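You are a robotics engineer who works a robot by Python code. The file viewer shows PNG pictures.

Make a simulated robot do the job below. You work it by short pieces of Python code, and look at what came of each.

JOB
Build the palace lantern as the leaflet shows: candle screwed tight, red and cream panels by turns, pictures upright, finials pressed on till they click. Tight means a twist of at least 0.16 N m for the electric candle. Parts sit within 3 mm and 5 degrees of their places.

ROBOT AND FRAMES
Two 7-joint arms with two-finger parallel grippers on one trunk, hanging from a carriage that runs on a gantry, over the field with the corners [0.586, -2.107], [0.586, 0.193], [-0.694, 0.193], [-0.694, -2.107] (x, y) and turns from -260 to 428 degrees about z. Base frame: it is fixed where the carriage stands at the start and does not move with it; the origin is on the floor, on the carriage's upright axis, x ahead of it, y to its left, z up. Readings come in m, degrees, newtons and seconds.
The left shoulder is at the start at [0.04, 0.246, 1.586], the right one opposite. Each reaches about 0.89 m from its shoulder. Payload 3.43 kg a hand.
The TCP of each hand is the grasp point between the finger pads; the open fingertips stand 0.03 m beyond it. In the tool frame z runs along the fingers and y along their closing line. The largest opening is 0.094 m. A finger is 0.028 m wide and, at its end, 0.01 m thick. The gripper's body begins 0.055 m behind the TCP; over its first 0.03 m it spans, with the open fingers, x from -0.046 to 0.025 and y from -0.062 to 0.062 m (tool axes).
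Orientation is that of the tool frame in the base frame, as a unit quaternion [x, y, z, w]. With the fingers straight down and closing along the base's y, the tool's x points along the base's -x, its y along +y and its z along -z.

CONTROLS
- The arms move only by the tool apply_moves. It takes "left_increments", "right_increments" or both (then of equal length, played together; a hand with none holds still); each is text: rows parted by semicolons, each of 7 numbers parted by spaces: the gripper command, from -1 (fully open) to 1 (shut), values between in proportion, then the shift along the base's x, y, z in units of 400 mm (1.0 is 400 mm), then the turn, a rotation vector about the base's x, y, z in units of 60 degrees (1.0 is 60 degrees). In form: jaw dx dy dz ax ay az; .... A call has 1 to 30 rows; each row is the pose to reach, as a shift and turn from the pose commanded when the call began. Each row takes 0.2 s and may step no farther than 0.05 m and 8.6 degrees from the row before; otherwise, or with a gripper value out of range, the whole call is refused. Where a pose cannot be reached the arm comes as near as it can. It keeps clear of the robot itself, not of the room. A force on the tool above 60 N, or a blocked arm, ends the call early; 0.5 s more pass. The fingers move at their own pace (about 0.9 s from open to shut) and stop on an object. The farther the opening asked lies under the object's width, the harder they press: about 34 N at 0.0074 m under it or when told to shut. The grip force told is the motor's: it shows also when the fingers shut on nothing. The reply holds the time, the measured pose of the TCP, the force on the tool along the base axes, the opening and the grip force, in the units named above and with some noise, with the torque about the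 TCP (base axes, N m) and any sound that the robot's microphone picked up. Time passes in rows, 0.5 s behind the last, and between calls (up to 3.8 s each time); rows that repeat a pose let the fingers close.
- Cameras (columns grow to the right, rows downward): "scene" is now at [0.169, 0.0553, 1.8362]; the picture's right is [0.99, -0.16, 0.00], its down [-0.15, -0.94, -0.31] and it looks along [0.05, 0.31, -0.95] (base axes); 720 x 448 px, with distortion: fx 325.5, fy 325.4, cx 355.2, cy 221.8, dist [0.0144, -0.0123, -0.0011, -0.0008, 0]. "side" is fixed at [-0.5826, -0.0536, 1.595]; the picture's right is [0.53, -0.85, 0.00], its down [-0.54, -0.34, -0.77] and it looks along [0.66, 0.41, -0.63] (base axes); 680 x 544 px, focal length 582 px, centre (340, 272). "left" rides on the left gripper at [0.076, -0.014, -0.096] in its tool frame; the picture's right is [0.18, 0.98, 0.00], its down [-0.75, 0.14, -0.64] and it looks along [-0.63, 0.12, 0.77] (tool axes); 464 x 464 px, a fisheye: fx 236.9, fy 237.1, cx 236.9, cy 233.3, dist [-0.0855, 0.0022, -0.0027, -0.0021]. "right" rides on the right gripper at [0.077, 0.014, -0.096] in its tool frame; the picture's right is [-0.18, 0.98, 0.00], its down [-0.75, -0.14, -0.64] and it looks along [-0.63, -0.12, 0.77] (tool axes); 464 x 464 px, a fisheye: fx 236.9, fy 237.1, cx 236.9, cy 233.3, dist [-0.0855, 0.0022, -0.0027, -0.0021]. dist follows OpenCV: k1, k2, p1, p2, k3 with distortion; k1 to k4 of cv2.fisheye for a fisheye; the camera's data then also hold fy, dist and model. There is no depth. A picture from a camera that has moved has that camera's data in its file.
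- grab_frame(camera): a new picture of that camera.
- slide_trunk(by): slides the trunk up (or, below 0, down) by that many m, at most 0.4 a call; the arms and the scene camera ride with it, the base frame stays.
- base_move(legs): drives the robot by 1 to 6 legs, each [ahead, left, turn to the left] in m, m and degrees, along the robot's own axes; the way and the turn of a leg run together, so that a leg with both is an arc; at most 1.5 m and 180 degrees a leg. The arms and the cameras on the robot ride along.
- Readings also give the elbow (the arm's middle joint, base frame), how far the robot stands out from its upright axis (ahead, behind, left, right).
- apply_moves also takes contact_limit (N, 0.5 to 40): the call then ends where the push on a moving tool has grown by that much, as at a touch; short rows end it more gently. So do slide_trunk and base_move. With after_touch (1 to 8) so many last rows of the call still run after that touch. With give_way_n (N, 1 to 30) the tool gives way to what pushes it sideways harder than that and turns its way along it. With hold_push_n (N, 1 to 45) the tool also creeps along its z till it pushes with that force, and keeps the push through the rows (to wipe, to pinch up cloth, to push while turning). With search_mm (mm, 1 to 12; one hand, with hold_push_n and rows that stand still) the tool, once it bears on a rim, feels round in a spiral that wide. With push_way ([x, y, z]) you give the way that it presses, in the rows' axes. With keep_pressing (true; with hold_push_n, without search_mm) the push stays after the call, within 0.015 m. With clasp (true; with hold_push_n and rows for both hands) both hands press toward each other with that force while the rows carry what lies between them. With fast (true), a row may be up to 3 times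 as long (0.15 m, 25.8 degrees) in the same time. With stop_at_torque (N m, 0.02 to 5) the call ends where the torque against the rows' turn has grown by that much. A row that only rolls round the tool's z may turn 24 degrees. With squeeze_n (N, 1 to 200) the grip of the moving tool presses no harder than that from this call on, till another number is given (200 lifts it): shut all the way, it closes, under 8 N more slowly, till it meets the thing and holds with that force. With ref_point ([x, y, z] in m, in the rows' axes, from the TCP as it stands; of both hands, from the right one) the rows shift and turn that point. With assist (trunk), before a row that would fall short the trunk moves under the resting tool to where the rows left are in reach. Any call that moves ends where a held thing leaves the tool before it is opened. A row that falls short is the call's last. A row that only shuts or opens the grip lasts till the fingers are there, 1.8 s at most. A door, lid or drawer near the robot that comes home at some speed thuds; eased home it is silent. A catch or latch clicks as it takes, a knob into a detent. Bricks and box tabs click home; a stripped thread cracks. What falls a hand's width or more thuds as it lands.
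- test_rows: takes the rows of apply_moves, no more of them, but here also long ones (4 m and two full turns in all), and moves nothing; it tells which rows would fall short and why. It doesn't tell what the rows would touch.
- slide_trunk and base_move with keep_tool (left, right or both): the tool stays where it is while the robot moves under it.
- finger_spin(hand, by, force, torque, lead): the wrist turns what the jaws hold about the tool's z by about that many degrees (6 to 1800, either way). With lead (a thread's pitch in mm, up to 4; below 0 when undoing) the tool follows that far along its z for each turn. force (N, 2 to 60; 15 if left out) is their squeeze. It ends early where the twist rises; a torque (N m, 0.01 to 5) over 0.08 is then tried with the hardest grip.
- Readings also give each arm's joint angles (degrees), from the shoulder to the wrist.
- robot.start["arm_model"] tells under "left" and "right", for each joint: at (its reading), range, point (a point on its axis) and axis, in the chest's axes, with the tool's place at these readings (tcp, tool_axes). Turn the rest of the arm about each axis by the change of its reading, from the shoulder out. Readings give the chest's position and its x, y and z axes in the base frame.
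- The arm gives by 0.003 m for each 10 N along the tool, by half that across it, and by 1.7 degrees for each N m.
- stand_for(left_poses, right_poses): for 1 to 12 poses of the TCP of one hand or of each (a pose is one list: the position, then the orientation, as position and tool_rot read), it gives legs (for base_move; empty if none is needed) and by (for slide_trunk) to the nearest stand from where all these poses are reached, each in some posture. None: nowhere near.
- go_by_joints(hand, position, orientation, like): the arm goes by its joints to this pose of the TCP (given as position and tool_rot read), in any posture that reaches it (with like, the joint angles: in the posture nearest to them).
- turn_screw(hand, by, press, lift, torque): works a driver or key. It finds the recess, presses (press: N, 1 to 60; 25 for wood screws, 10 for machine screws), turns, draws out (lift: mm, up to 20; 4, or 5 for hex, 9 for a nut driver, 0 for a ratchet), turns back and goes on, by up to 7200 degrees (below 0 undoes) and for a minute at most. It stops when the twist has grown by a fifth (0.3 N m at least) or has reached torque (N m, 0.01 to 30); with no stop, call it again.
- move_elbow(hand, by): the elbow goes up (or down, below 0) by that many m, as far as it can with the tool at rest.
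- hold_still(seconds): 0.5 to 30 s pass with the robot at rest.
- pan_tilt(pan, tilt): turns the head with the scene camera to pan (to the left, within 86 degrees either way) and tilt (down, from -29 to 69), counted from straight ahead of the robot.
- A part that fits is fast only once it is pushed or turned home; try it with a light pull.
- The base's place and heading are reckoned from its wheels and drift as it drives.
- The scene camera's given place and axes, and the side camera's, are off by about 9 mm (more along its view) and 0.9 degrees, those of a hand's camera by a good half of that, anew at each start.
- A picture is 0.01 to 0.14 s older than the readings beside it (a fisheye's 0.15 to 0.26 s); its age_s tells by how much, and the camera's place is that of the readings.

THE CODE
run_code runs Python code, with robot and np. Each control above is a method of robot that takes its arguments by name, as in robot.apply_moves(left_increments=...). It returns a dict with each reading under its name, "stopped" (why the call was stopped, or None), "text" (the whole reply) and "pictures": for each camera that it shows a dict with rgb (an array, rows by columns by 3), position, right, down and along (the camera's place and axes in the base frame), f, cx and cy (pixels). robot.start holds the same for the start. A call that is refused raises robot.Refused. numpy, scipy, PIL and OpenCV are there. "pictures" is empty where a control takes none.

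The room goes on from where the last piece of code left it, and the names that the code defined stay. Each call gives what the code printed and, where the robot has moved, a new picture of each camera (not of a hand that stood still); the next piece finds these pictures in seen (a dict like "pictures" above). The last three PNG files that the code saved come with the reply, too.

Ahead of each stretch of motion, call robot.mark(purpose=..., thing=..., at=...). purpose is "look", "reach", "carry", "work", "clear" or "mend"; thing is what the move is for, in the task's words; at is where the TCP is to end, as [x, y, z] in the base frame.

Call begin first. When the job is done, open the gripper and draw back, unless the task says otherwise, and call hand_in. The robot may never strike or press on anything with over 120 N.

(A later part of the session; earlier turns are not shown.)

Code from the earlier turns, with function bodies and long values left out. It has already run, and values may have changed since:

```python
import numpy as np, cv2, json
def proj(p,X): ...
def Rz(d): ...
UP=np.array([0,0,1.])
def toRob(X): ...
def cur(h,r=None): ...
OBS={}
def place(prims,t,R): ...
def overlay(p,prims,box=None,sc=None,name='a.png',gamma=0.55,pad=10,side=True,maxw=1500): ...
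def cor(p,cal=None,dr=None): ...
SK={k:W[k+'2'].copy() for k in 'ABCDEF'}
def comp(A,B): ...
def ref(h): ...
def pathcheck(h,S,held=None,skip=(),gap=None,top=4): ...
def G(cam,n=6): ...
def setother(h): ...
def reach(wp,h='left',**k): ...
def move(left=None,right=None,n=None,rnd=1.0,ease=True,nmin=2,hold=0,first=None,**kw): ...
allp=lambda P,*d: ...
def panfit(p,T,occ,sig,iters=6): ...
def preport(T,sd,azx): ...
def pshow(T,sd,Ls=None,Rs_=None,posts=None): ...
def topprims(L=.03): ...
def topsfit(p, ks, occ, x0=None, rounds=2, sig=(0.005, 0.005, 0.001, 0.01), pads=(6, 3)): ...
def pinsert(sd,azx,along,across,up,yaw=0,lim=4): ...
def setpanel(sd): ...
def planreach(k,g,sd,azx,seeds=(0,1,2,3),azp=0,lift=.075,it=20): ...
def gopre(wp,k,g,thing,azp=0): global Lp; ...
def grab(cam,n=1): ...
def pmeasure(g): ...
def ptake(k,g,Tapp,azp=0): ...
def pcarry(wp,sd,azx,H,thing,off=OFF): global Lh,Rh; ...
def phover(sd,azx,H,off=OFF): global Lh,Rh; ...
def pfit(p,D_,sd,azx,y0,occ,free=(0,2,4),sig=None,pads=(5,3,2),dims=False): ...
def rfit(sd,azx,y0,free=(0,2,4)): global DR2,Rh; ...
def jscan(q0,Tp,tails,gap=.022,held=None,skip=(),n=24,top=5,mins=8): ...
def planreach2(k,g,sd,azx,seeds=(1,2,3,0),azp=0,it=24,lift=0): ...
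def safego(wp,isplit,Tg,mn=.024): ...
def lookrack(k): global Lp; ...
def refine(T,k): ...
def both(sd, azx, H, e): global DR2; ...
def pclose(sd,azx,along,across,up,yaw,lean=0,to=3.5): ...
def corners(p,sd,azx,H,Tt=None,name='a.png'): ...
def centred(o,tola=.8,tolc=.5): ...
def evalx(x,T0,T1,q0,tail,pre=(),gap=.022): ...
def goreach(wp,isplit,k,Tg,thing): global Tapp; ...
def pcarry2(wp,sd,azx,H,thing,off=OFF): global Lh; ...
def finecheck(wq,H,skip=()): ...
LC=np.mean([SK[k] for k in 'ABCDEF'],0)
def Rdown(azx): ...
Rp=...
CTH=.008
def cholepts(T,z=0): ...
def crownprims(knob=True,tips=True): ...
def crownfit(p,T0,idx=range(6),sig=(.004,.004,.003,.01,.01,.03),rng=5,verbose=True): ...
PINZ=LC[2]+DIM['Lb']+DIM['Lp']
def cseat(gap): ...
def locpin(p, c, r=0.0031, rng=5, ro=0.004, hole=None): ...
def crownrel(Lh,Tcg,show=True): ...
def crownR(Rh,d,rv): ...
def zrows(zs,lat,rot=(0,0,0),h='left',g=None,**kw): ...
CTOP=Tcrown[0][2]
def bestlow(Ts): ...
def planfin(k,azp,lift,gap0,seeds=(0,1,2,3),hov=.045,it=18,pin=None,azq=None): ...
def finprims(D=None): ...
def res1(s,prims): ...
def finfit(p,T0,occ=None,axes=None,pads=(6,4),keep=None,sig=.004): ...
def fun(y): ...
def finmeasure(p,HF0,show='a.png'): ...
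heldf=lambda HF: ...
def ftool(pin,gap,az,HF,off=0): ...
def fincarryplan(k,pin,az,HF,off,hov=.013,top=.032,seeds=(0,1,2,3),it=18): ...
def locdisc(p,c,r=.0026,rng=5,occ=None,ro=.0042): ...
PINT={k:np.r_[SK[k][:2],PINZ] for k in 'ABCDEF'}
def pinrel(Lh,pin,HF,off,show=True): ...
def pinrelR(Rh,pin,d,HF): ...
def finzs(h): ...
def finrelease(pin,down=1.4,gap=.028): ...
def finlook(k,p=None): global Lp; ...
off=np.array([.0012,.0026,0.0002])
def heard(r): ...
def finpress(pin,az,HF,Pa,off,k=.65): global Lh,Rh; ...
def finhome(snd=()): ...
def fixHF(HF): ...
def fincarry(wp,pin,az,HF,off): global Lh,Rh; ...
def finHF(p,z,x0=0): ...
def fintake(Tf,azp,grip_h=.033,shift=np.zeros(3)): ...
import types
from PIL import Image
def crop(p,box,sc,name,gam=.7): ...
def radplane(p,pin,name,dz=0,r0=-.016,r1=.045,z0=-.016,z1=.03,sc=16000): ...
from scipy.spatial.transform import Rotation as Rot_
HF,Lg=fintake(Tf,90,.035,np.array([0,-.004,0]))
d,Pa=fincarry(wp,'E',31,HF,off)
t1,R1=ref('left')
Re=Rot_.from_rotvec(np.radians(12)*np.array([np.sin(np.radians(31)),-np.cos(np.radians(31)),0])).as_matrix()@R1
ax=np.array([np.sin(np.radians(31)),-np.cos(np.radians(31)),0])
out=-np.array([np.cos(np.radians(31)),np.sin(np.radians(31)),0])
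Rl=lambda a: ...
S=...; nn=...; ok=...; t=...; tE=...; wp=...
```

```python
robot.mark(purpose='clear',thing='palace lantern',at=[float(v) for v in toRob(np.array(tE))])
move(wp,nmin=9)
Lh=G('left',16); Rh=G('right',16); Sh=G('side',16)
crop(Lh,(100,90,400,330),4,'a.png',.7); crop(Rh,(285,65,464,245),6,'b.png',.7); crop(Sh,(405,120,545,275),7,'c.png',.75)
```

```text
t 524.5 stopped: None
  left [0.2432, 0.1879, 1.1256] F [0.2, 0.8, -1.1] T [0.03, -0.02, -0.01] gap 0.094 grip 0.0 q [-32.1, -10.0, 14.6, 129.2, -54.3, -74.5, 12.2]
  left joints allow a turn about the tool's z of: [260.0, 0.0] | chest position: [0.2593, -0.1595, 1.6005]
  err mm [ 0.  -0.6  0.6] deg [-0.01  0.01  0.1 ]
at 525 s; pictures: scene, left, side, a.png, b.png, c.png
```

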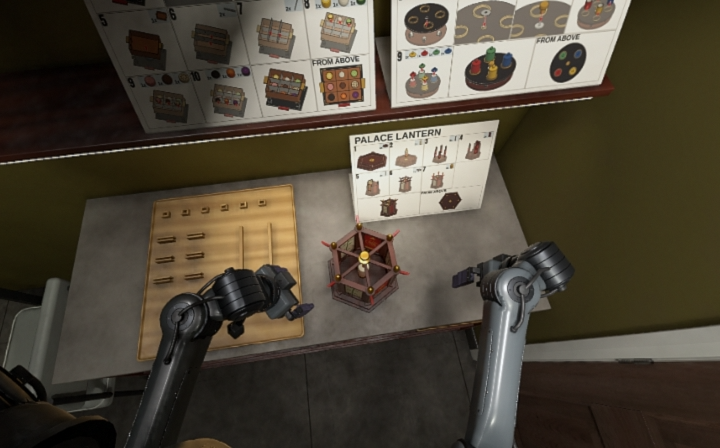

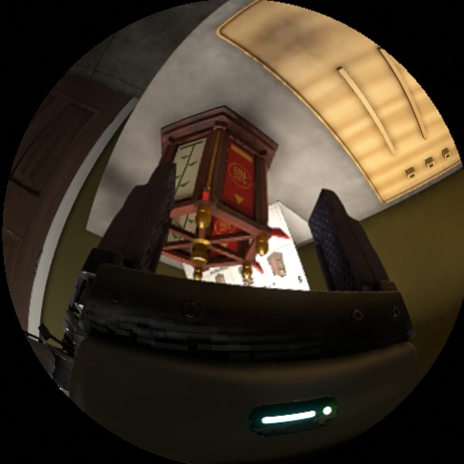

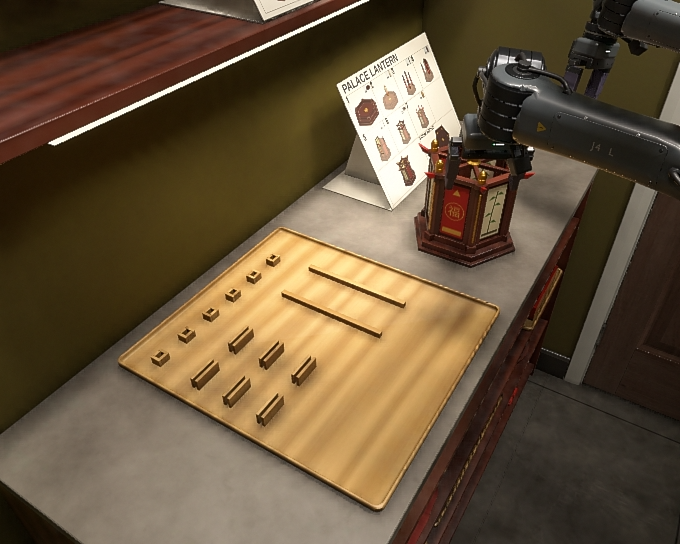

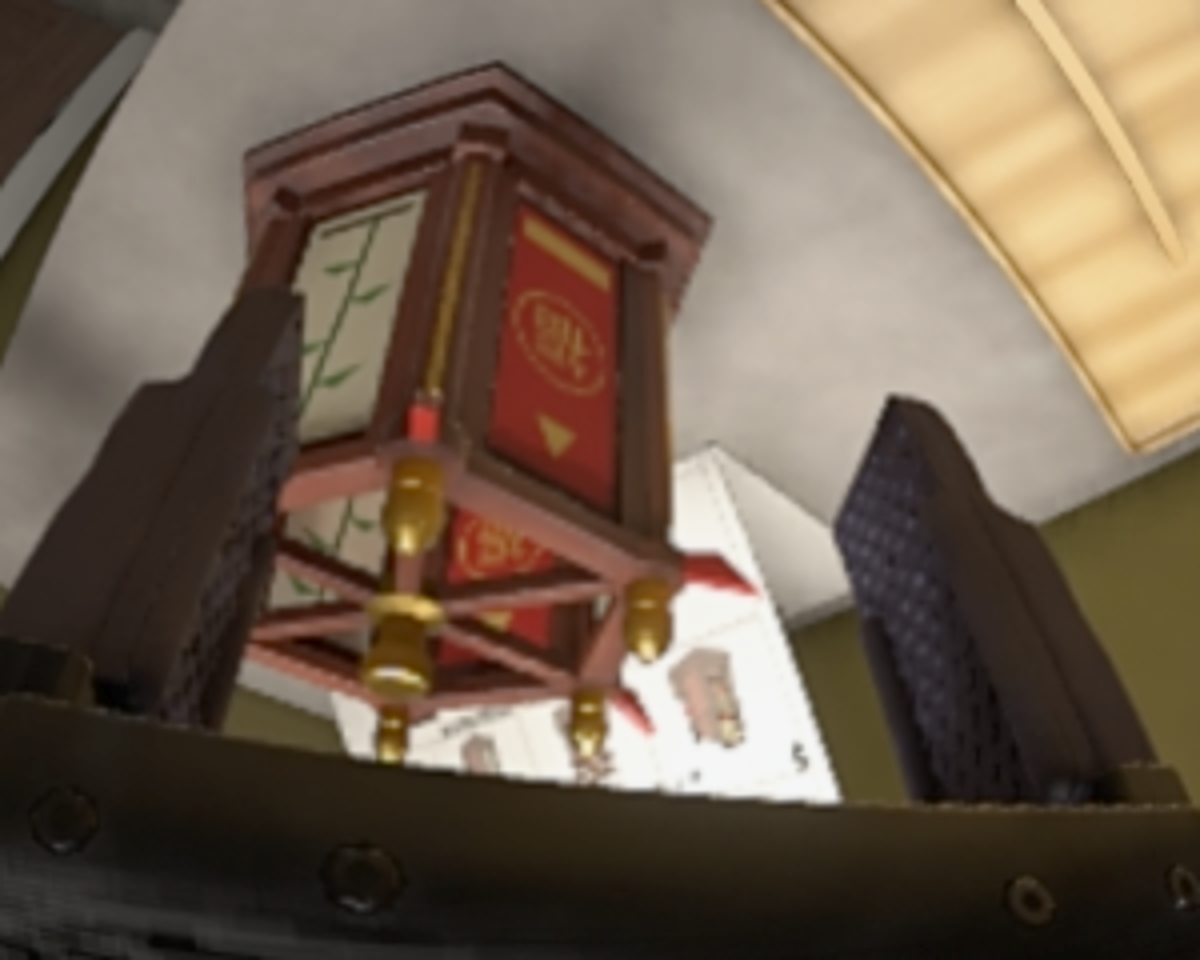

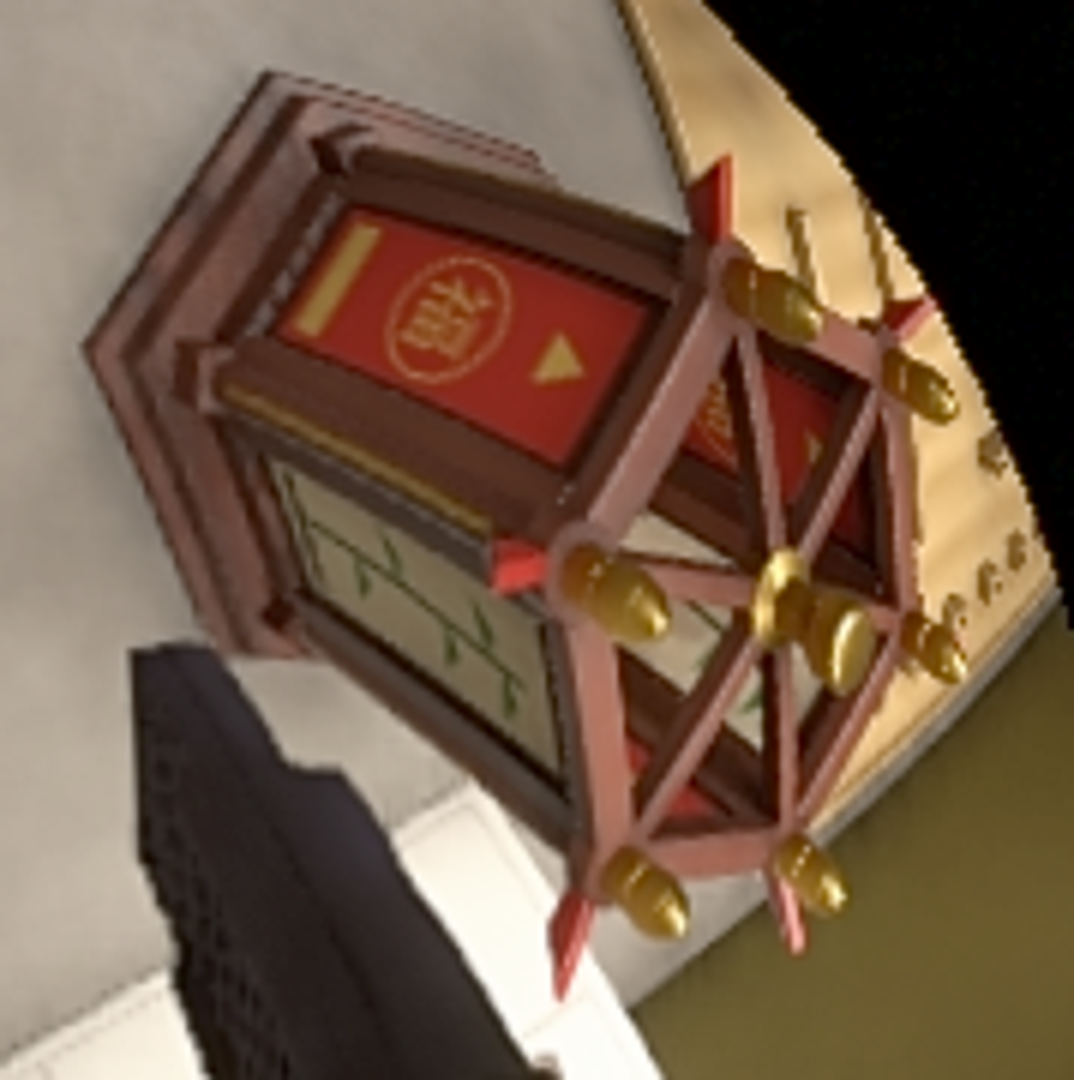

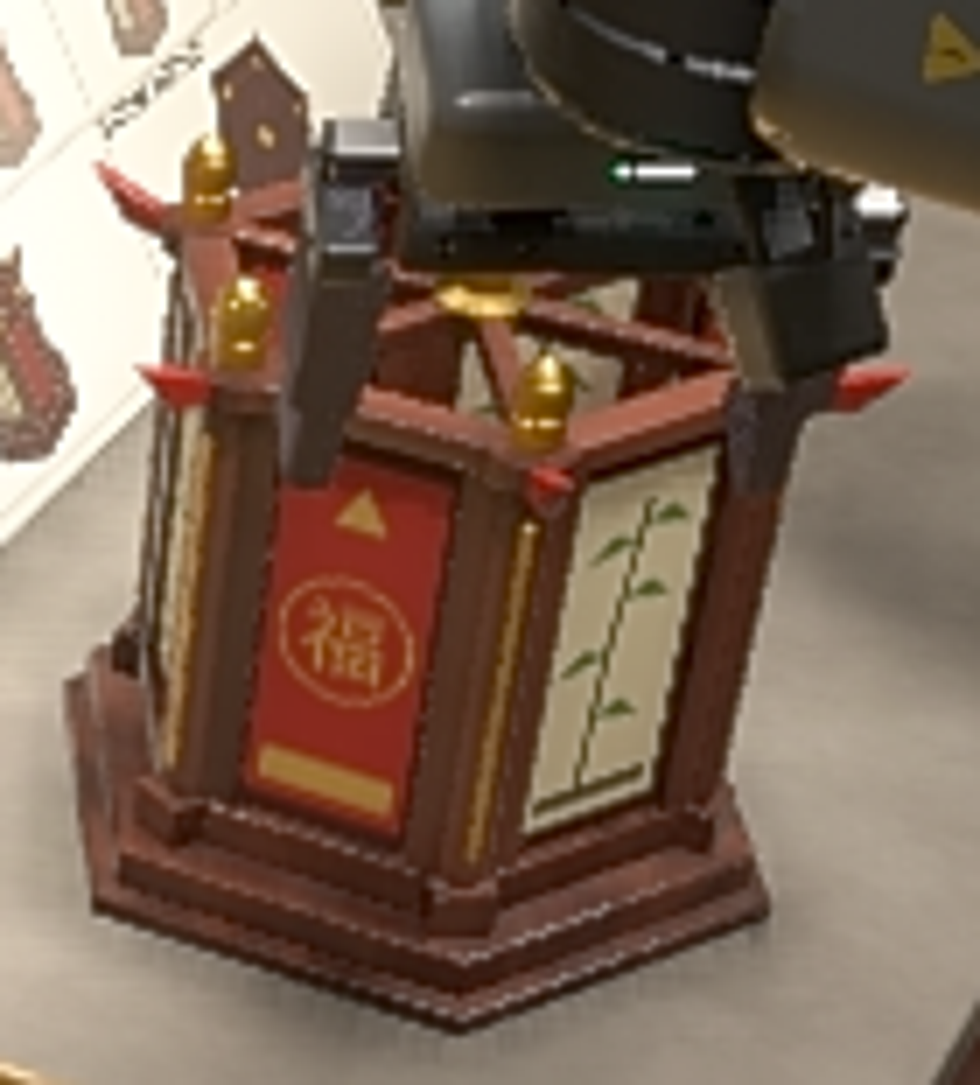

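```python
tops={}
for nm,p in (('R',Rh),('L',Lh)):
    q=cor(p); tops[nm]={}
    for k in 'ABCDEF':
        tops[nm][k]=proj(q,np.r_[PINT[k][:2],CTOP+.025])[0].round(1)
print(tops)
pr=sum([place([finprims()[0],finprims()[-1]],np.r_[PINT[k][:2],CTOP]+np.r_[off[:2],0],np.eye(3)) for k in 'ABCDEF'],[])
overlay(Rh,pr,name='a.png',box=(368,98,455,230),sc=8)
overlay(Lh,pr,name='b.png',box=(180,195,280,285),sc=6)
Sc=G('scene',12); crop(Sc,(310,205,420,320),9,'c.png',.7)
```

```text
{'R': {'A': array([424. , 213.1]), 'B': array([397.3, 217.3]), 'C': array([394.2, 166.2]), 'D': array([420.1, 116.3]), 'E': array([442.8, 130.9]), 'F': array([444.6, 174.9])}, 'L': {'A': array([245.3, 273.9]), 'B': array([196.3, 277. ]), 'C': array([149.8, 260.8]), 'D': array([139.5, 233.5]), 'E': array([200.4, 222.9]), 'F': array([260.2, 250.2])}}
at 525 s; pictures: a.png, b.png, c.png
```

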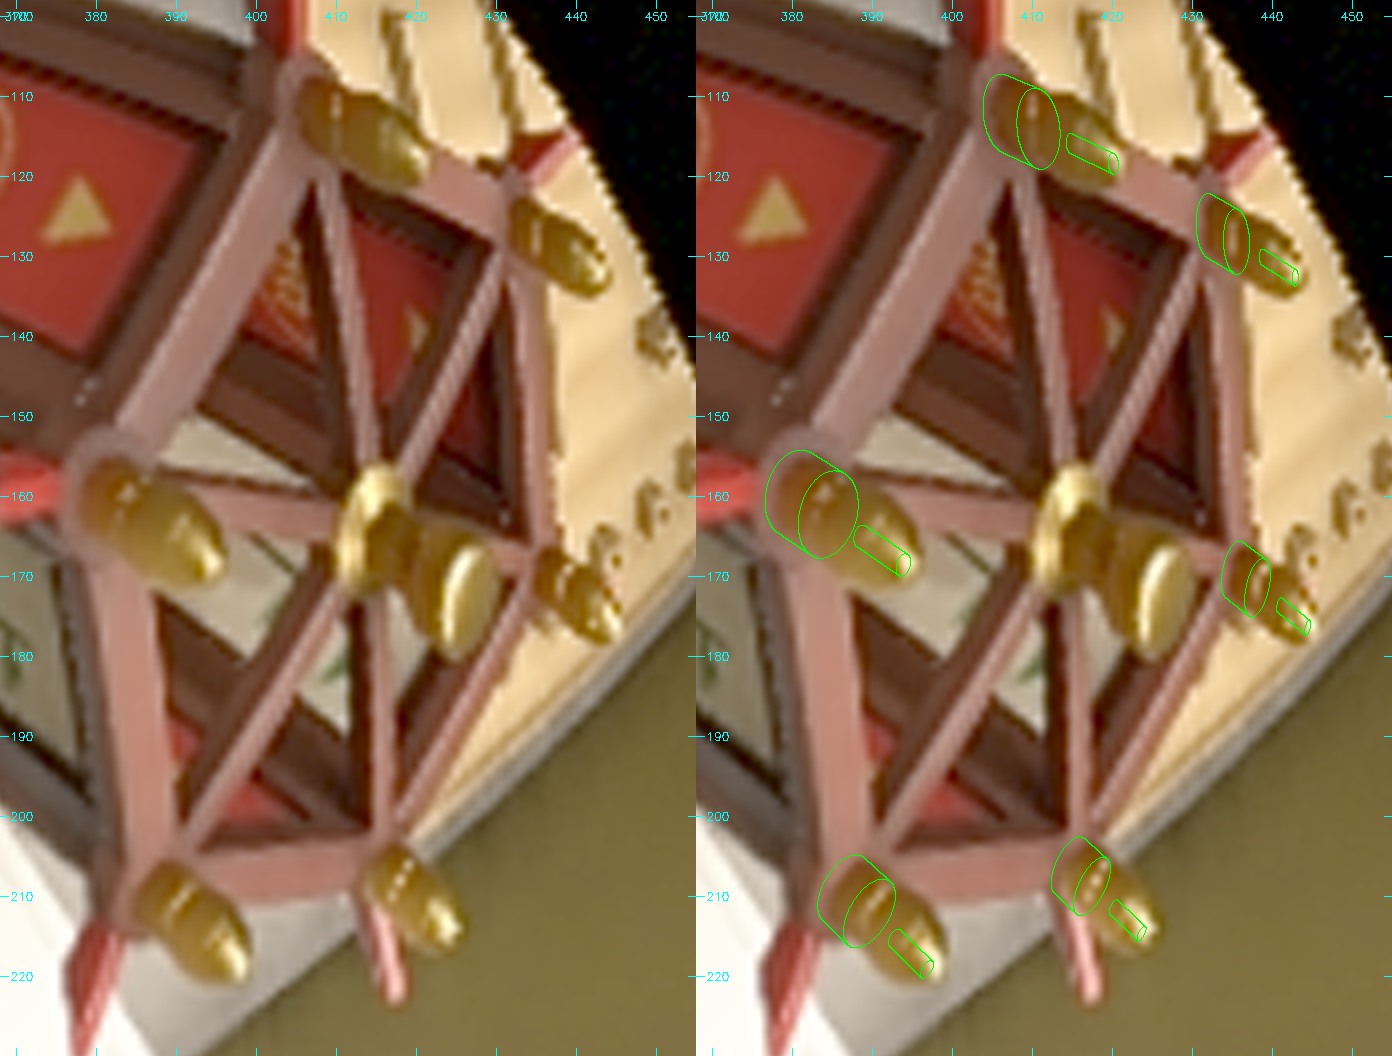

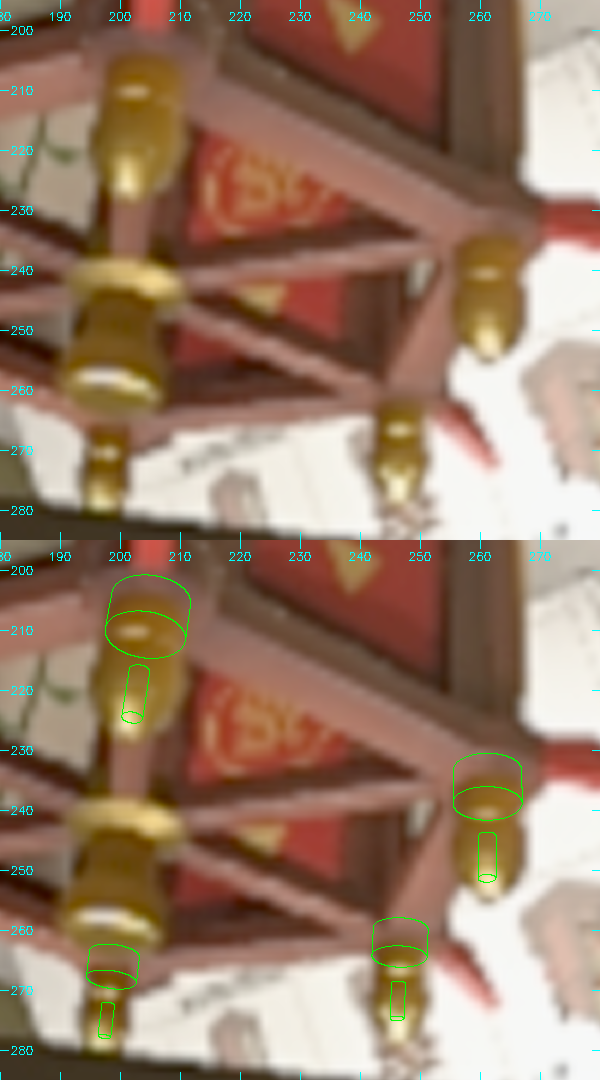

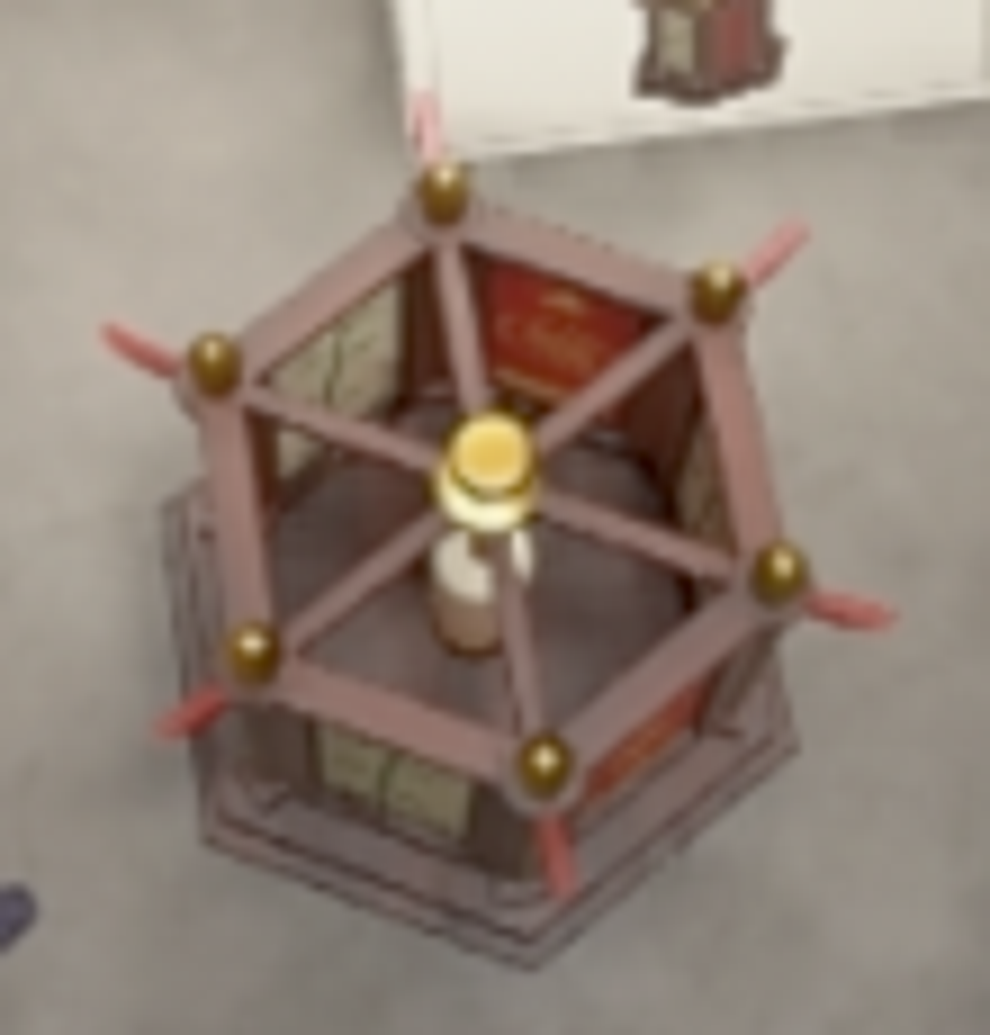

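```python
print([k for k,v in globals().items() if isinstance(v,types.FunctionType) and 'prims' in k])
pics=[(k,np.round(v['position'],4).tolist()) for k,v in globals().items() if isinstance(v,dict) and 'rgb' in v and 'position' in v]
print([(k,p) for k,p in pics if np.linalg.norm(np.array(p)-np.array(Rh['position']))<.01])
print([(k,p) for k,p in pics if np.linalg.norm(np.array(p)-np.array(Sh['position']))<.01])
print(SK, CTOP, CTH, PINZ)
print({k:(np.round(v[0],4).tolist(),np.round(v[2],4).tolist()) for k,v in OBS.items() if any(s in k.lower() for s in('base','post','sock'))})
```

```text
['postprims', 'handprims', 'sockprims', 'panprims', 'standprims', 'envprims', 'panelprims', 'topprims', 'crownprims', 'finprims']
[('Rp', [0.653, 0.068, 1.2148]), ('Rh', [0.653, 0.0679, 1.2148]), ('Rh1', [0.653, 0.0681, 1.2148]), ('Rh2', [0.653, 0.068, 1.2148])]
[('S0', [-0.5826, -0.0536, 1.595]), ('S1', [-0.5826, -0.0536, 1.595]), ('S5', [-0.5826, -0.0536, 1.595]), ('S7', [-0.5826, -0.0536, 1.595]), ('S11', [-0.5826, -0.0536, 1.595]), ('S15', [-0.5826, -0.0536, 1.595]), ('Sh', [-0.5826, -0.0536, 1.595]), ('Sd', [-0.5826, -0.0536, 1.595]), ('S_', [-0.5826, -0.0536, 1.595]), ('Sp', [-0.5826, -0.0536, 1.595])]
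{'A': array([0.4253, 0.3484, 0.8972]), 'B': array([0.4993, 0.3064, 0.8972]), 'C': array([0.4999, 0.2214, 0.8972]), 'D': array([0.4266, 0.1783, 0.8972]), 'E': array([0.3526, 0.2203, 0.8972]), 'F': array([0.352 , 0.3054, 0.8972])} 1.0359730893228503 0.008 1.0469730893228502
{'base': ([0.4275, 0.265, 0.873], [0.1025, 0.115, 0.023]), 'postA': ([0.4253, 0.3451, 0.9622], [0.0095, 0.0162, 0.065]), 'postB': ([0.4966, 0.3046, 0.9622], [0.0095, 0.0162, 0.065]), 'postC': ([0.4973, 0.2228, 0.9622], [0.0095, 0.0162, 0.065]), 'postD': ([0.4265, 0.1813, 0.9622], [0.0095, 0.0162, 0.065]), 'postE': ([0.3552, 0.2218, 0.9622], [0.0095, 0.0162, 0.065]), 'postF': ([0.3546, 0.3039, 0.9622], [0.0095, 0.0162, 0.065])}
at 525 s; pictures: none, as the robot has not moved
```

```python
def shift(pa,pb,box):
    f=lambda p:(p['rgb'][box[1]:box[3],box[0]:box[2]].astype(np.float32).mean(2)/255)**.7
    a,b=f(pa),f(pb); M=np.eye(2,3,dtype=np.float32)
    try: cc,M=cv2.findTransformECC(a,b,M,cv2.MOTION_TRANSLATION,(3,100,1e-6),None,1)
    except Exception as ex: return None
    return M[:,2].round(2).tolist(),round(cc,3)
B={'baseC':(295,110,322,140),'baseD':(320,72,350,100),'knob':(408,152,432,182),'ringCD':(384,124,404,146),'ringBC':(378,176,394,202),'eaveB':(374,214,386,234),'panelCD':(345,102,385,135),'leaflet':(330,215,365,245)}
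for nm in('Rp','Rh1','Rh2'):
    print(nm,{k:shift(globals()[nm],Rh,b) for k,b in B.items()})
ims=[(255*(globals()[nm]['rgb'][65:245,285:464]/255.)**.7).astype(np.uint8) for nm in('Rp','Rh1','Rh2','Rh')]
Image.fromarray(np.concatenate([np.concatenate(ims[:2],1),np.concatenate(ims[2:],1)],0)).resize((179*2*4,180*2*4),Image.BICUBIC).save('a.png')
pr=sum([[('box',SK[k]-UP*.004,Rz(np.degrees(np.arctan2(*(SK[k]-LC)[1::-1]))),np.array([.0085,.0085,.004])),('cyl',np.r_[SK[k][:2],CTOP-CTH/2],np.eye(3),np.array([.0112,.0112,CTH/2]))] for k in 'DEF'],[])
overlay(Lh,pr,name='b.png',box=(160,100,290,245),sc=5.5)
```

```text
Rp {'baseC': ([-0.03999999910593033, 0.1599999964237213], 0.992), 'baseD': ([-0.009999999776482582, 0.10999999940395355], 0.997), 'knob': ([7.909999847412109, -3.549999952316284], 0.522), 'ringCD': None, 'ringBC': ([0.9300000071525574, -3.9600000381469727], 0.441), 'eaveB': ([-5.170000076293945, 4.25], 0.607), 'panelCD': ([-0.07000000029802322, 0.09000000357627869], 0.981), 'leaflet': ([0.009999999776482582, 0.0], 1.0)}
Rh1 {'baseC': ([0.009999999776482582, 0.25], 0.985), 'baseD': ([0.009999999776482582, 0.20000000298023224], 0.985), 'knob': ([-0.20999999344348907, 1.100000023841858], 0.396), 'ringCD': ([0.10000000149011612, 0.6000000238418579], 0.97), 'ringBC': ([0.36000001430511475, -1.0299999713897705], 0.673), 'eaveB': ([0.5699999928474426, 0.11999999731779099], 0.981), 'panelCD': ([0.019999999552965164, 0.3199999928474426], 0.955), 'leaflet': ([-0.009999999776482582, 0.019999999552965164], 0.999)}
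Rh2 {'baseC': ([-0.029999999329447746, 0.23999999463558197], 0.985), 'baseD': ([-0.019999999552965164, 0.1599999964237213], 0.988), 'knob': ([-0.4399999976158142, 0.7799999713897705], 0.376), 'ringCD': ([-0.550000011920929, 0.4699999988079071], 0.964), 'ringBC': ([-0.009999999776482582, -0.07000000029802322], 0.757), 'eaveB': ([0.009999999776482582, -0.03999999910593033], 0.991), 'panelCD': ([-0.05000000074505806, 0.2800000011920929], 0.962), 'leaflet': ([-0.05000000074505806, 0.019999999552965164], 0.999)}
at 525 s; pictures: a.png, b.png
```

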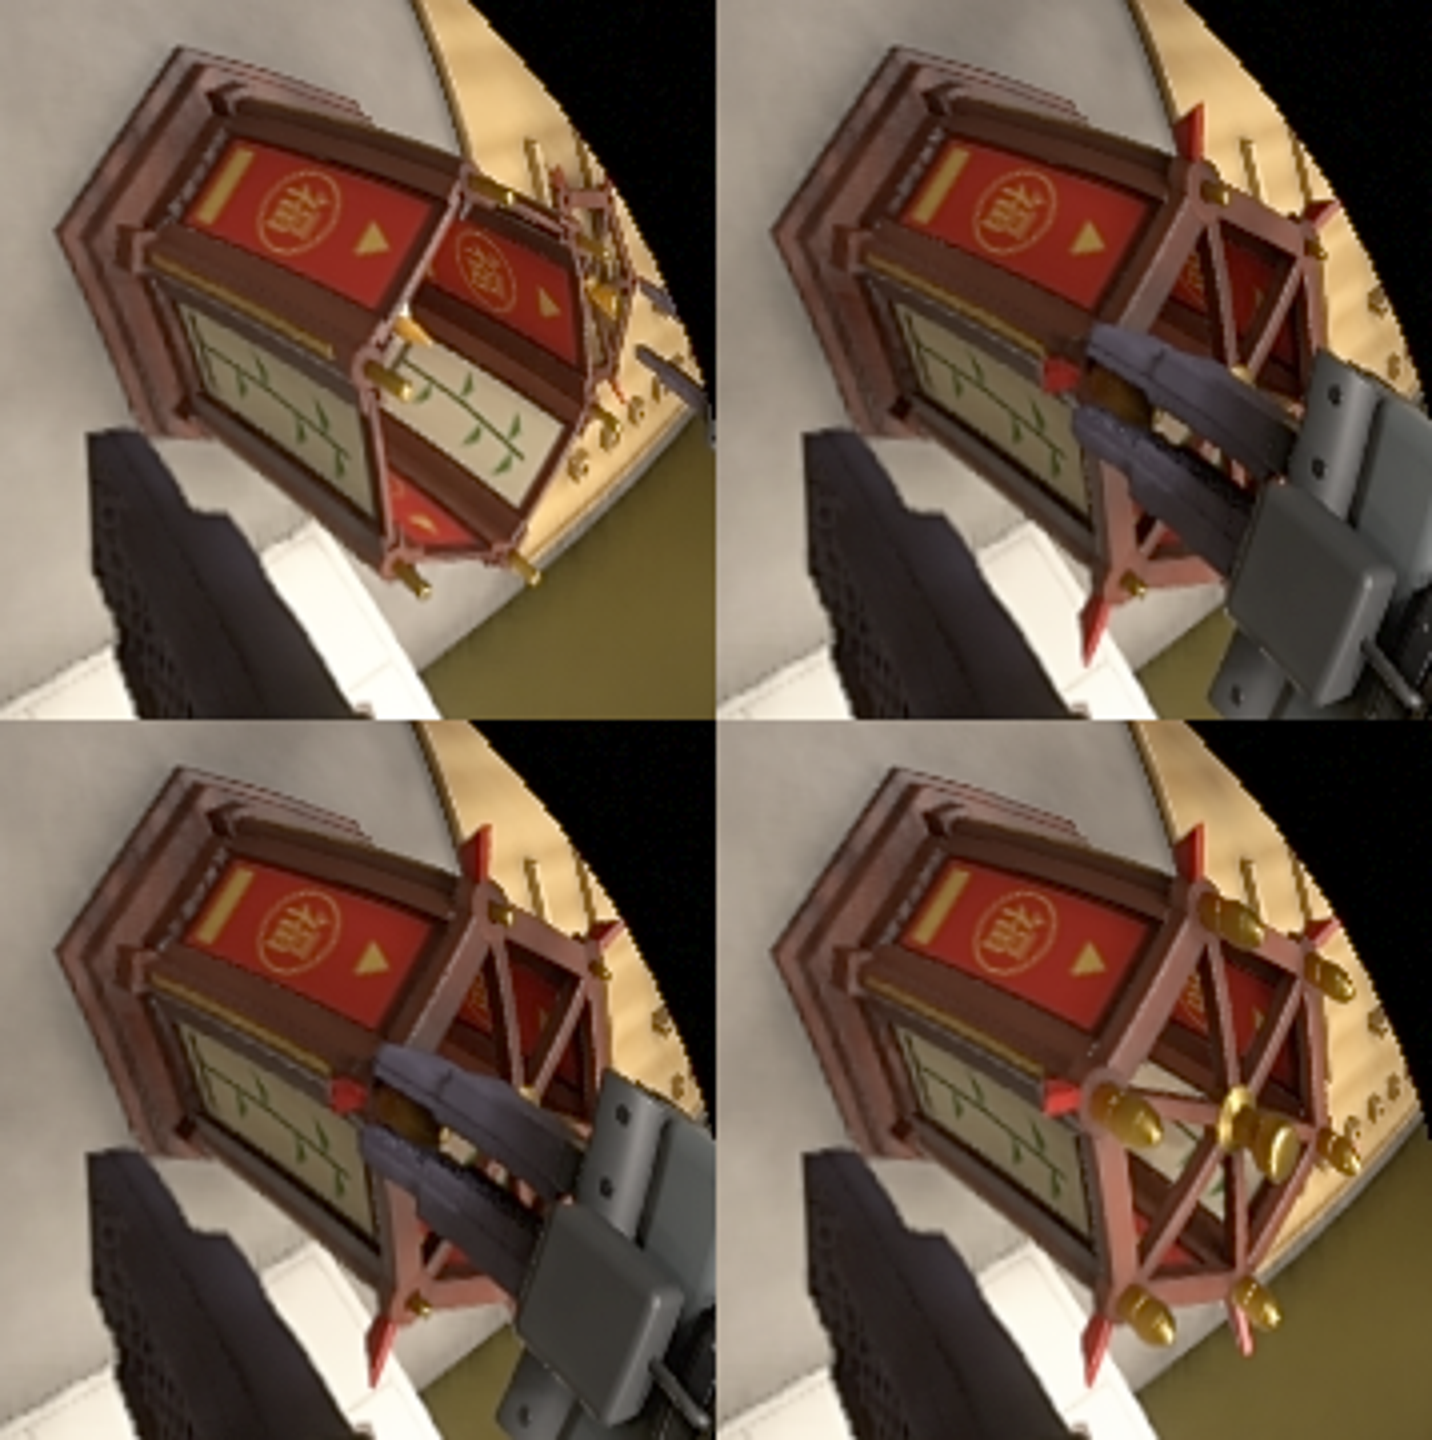

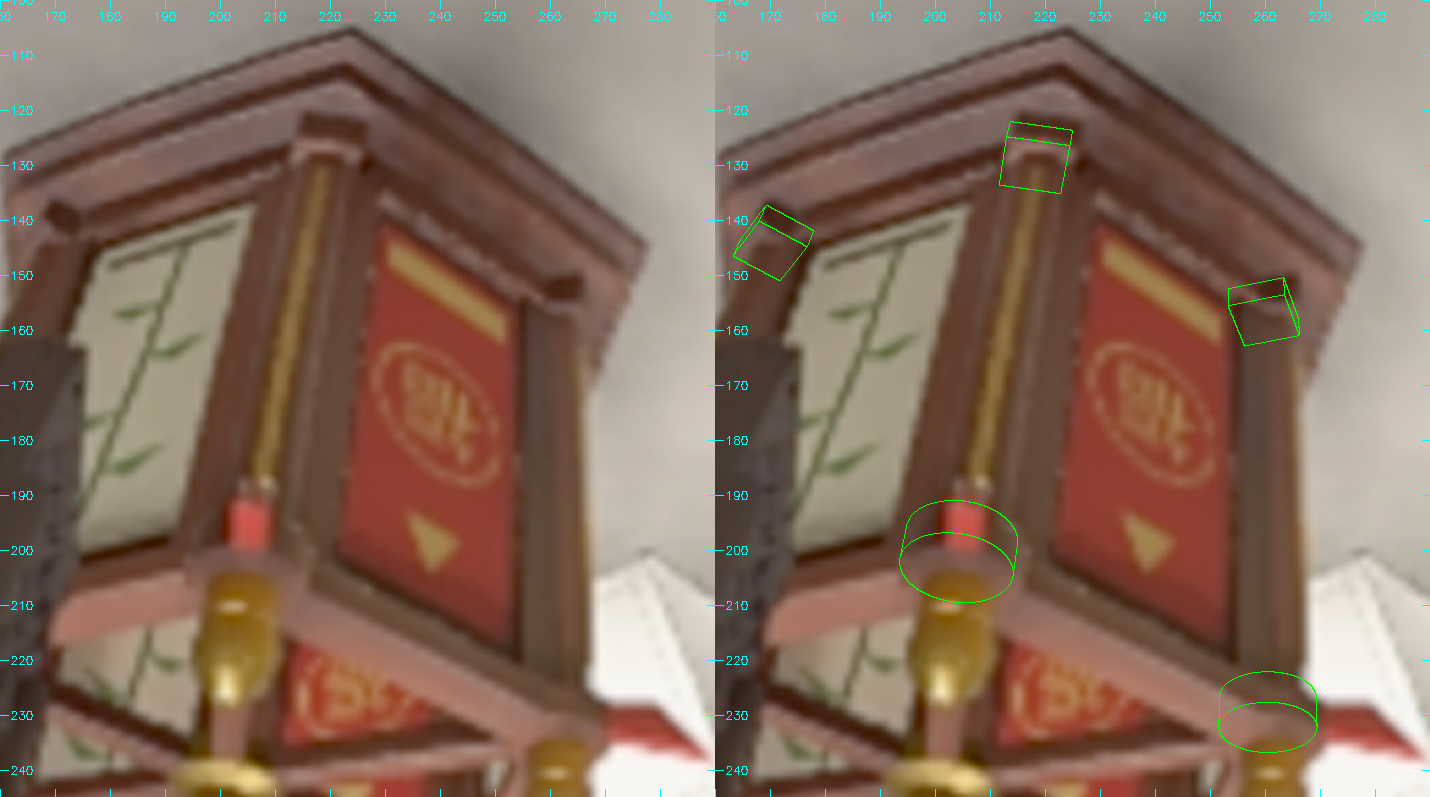

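```python
def shift2(pa,pb,box,ch=None):
    f=lambda p:(p['rgb'].astype(np.float32)/255)**.7
    a,b=f(pa),f(pb); A=a[box[1]:box[3],box[0]:box[2]]; U,V=np.meshgrid(np.arange(box[0],box[2],dtype=np.float32),np.arange(box[1],box[3],dtype=np.float32))
    def sc(d):
        Bm=cv2.remap(b,U+np.float32(d[0]),V+np.float32(d[1]),cv2.INTER_CUBIC); x=(A-A.mean((0,1))).ravel(); y=(Bm-Bm.mean((0,1))).ravel(); return -x@y/np.sqrt((x@x)*(y@y))
    d=min([(i,j) for i in np.arange(-3,3.1,.25) for j in np.arange(-3,3.1,.25)],key=sc); d=min([(d[0]+i,d[1]+j) for i in np.arange(-.25,.26,.05) for j in np.arange(-.25,.26,.05)],key=sc)
    return np.round(d,2).tolist(),round(float(-sc(d)),3)
q=cor(Rh)
for k in 'BDE':
    c=np.r_[PINT[k][:2],CTOP]; print(k,'px per mm up',(proj(q,c+UP*.001)[0]-proj(q,c)[0]).round(2))
for nm in('Rh1','Rh2'):
    print(nm,{k:shift2(globals()[nm],Rh,b) for k,b in {'eaveD':(397,88,410,103),'eaveE':(433,111,442,120),'eaveB':(374,216,385,234),'spokeD':(405,124,416,146),'EFring':(426,136,440,150)}.items()})
print('Rp',{k:shift2(Rp,Rh,b) for k,b in {'stripeC_low':(318,124,332,136),'stripeC':(345,140,370,156),'stripeD_low':(338,86,352,96)}.items()})
ims=[(255*(globals()[nm]['rgb'][120:275,405:545]/255.)**.7).astype(np.uint8) for nm in('Sd','S_','Sp','Sh')]
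Image.fromarray(np.concatenate([np.concatenate(ims[:2],1),np.concatenate(ims[2:],1)],0)).resize((140*2*4,155*2*4),Image.BICUBIC).save('a.png')
```

```text
B px per mm up [0.41 0.38]
D px per mm up [0.52 0.22]
E px per mm up [0.42 0.24]
Rh1 {'eaveD': ([-0.1, 0.2], 0.985), 'eaveE': ([-0.15, -0.2], 0.985), 'eaveB': ([0.5, 0.35], 0.984), 'spokeD': ([0.25, -0.1], 0.96), 'EFring': ([0.15, -0.2], 0.991)}
Rh2 {'eaveD': ([-0.45, -0.3], 0.984), 'eaveE': ([-0.25, -0.3], 0.975), 'eaveB': ([-0.0, -0.05], 0.993), 'spokeD': ([-0.15, 0.35], 0.962), 'EFring': ([-0.05, -0.45], 0.992)}
Rp {'stripeC_low': ([-0.2, 0.35], 0.929), 'stripeC': ([-1.45, -0.3], 0.916), 'stripeD_low': ([-0.0, 0.05], 0.994)}
at 525 s; pictures: a.png
```

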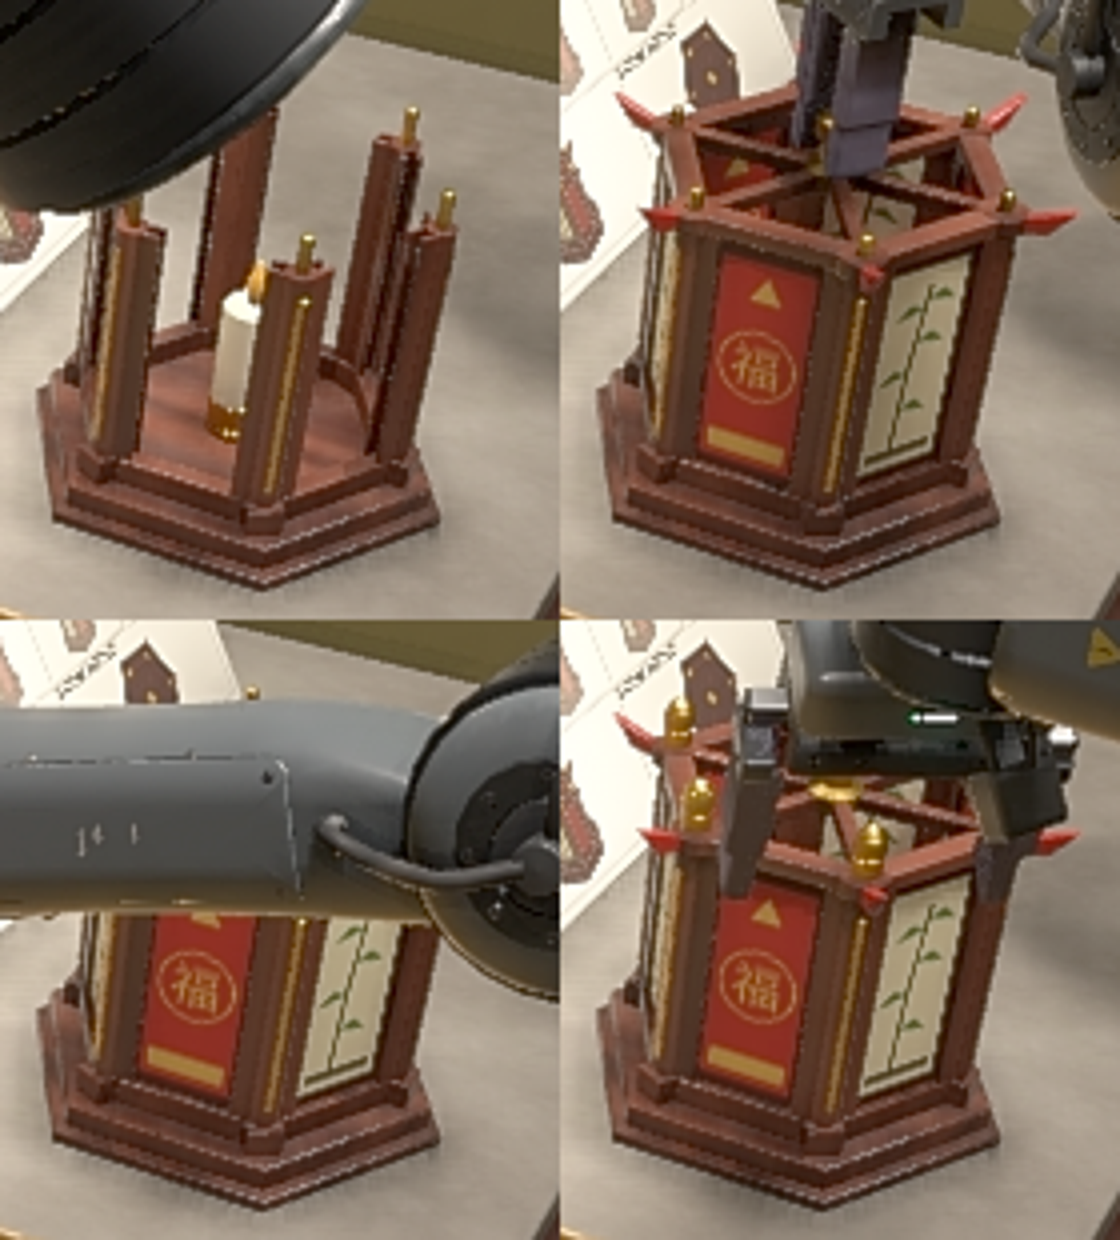

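Request:
hand_in()

```text
Handed in.
```

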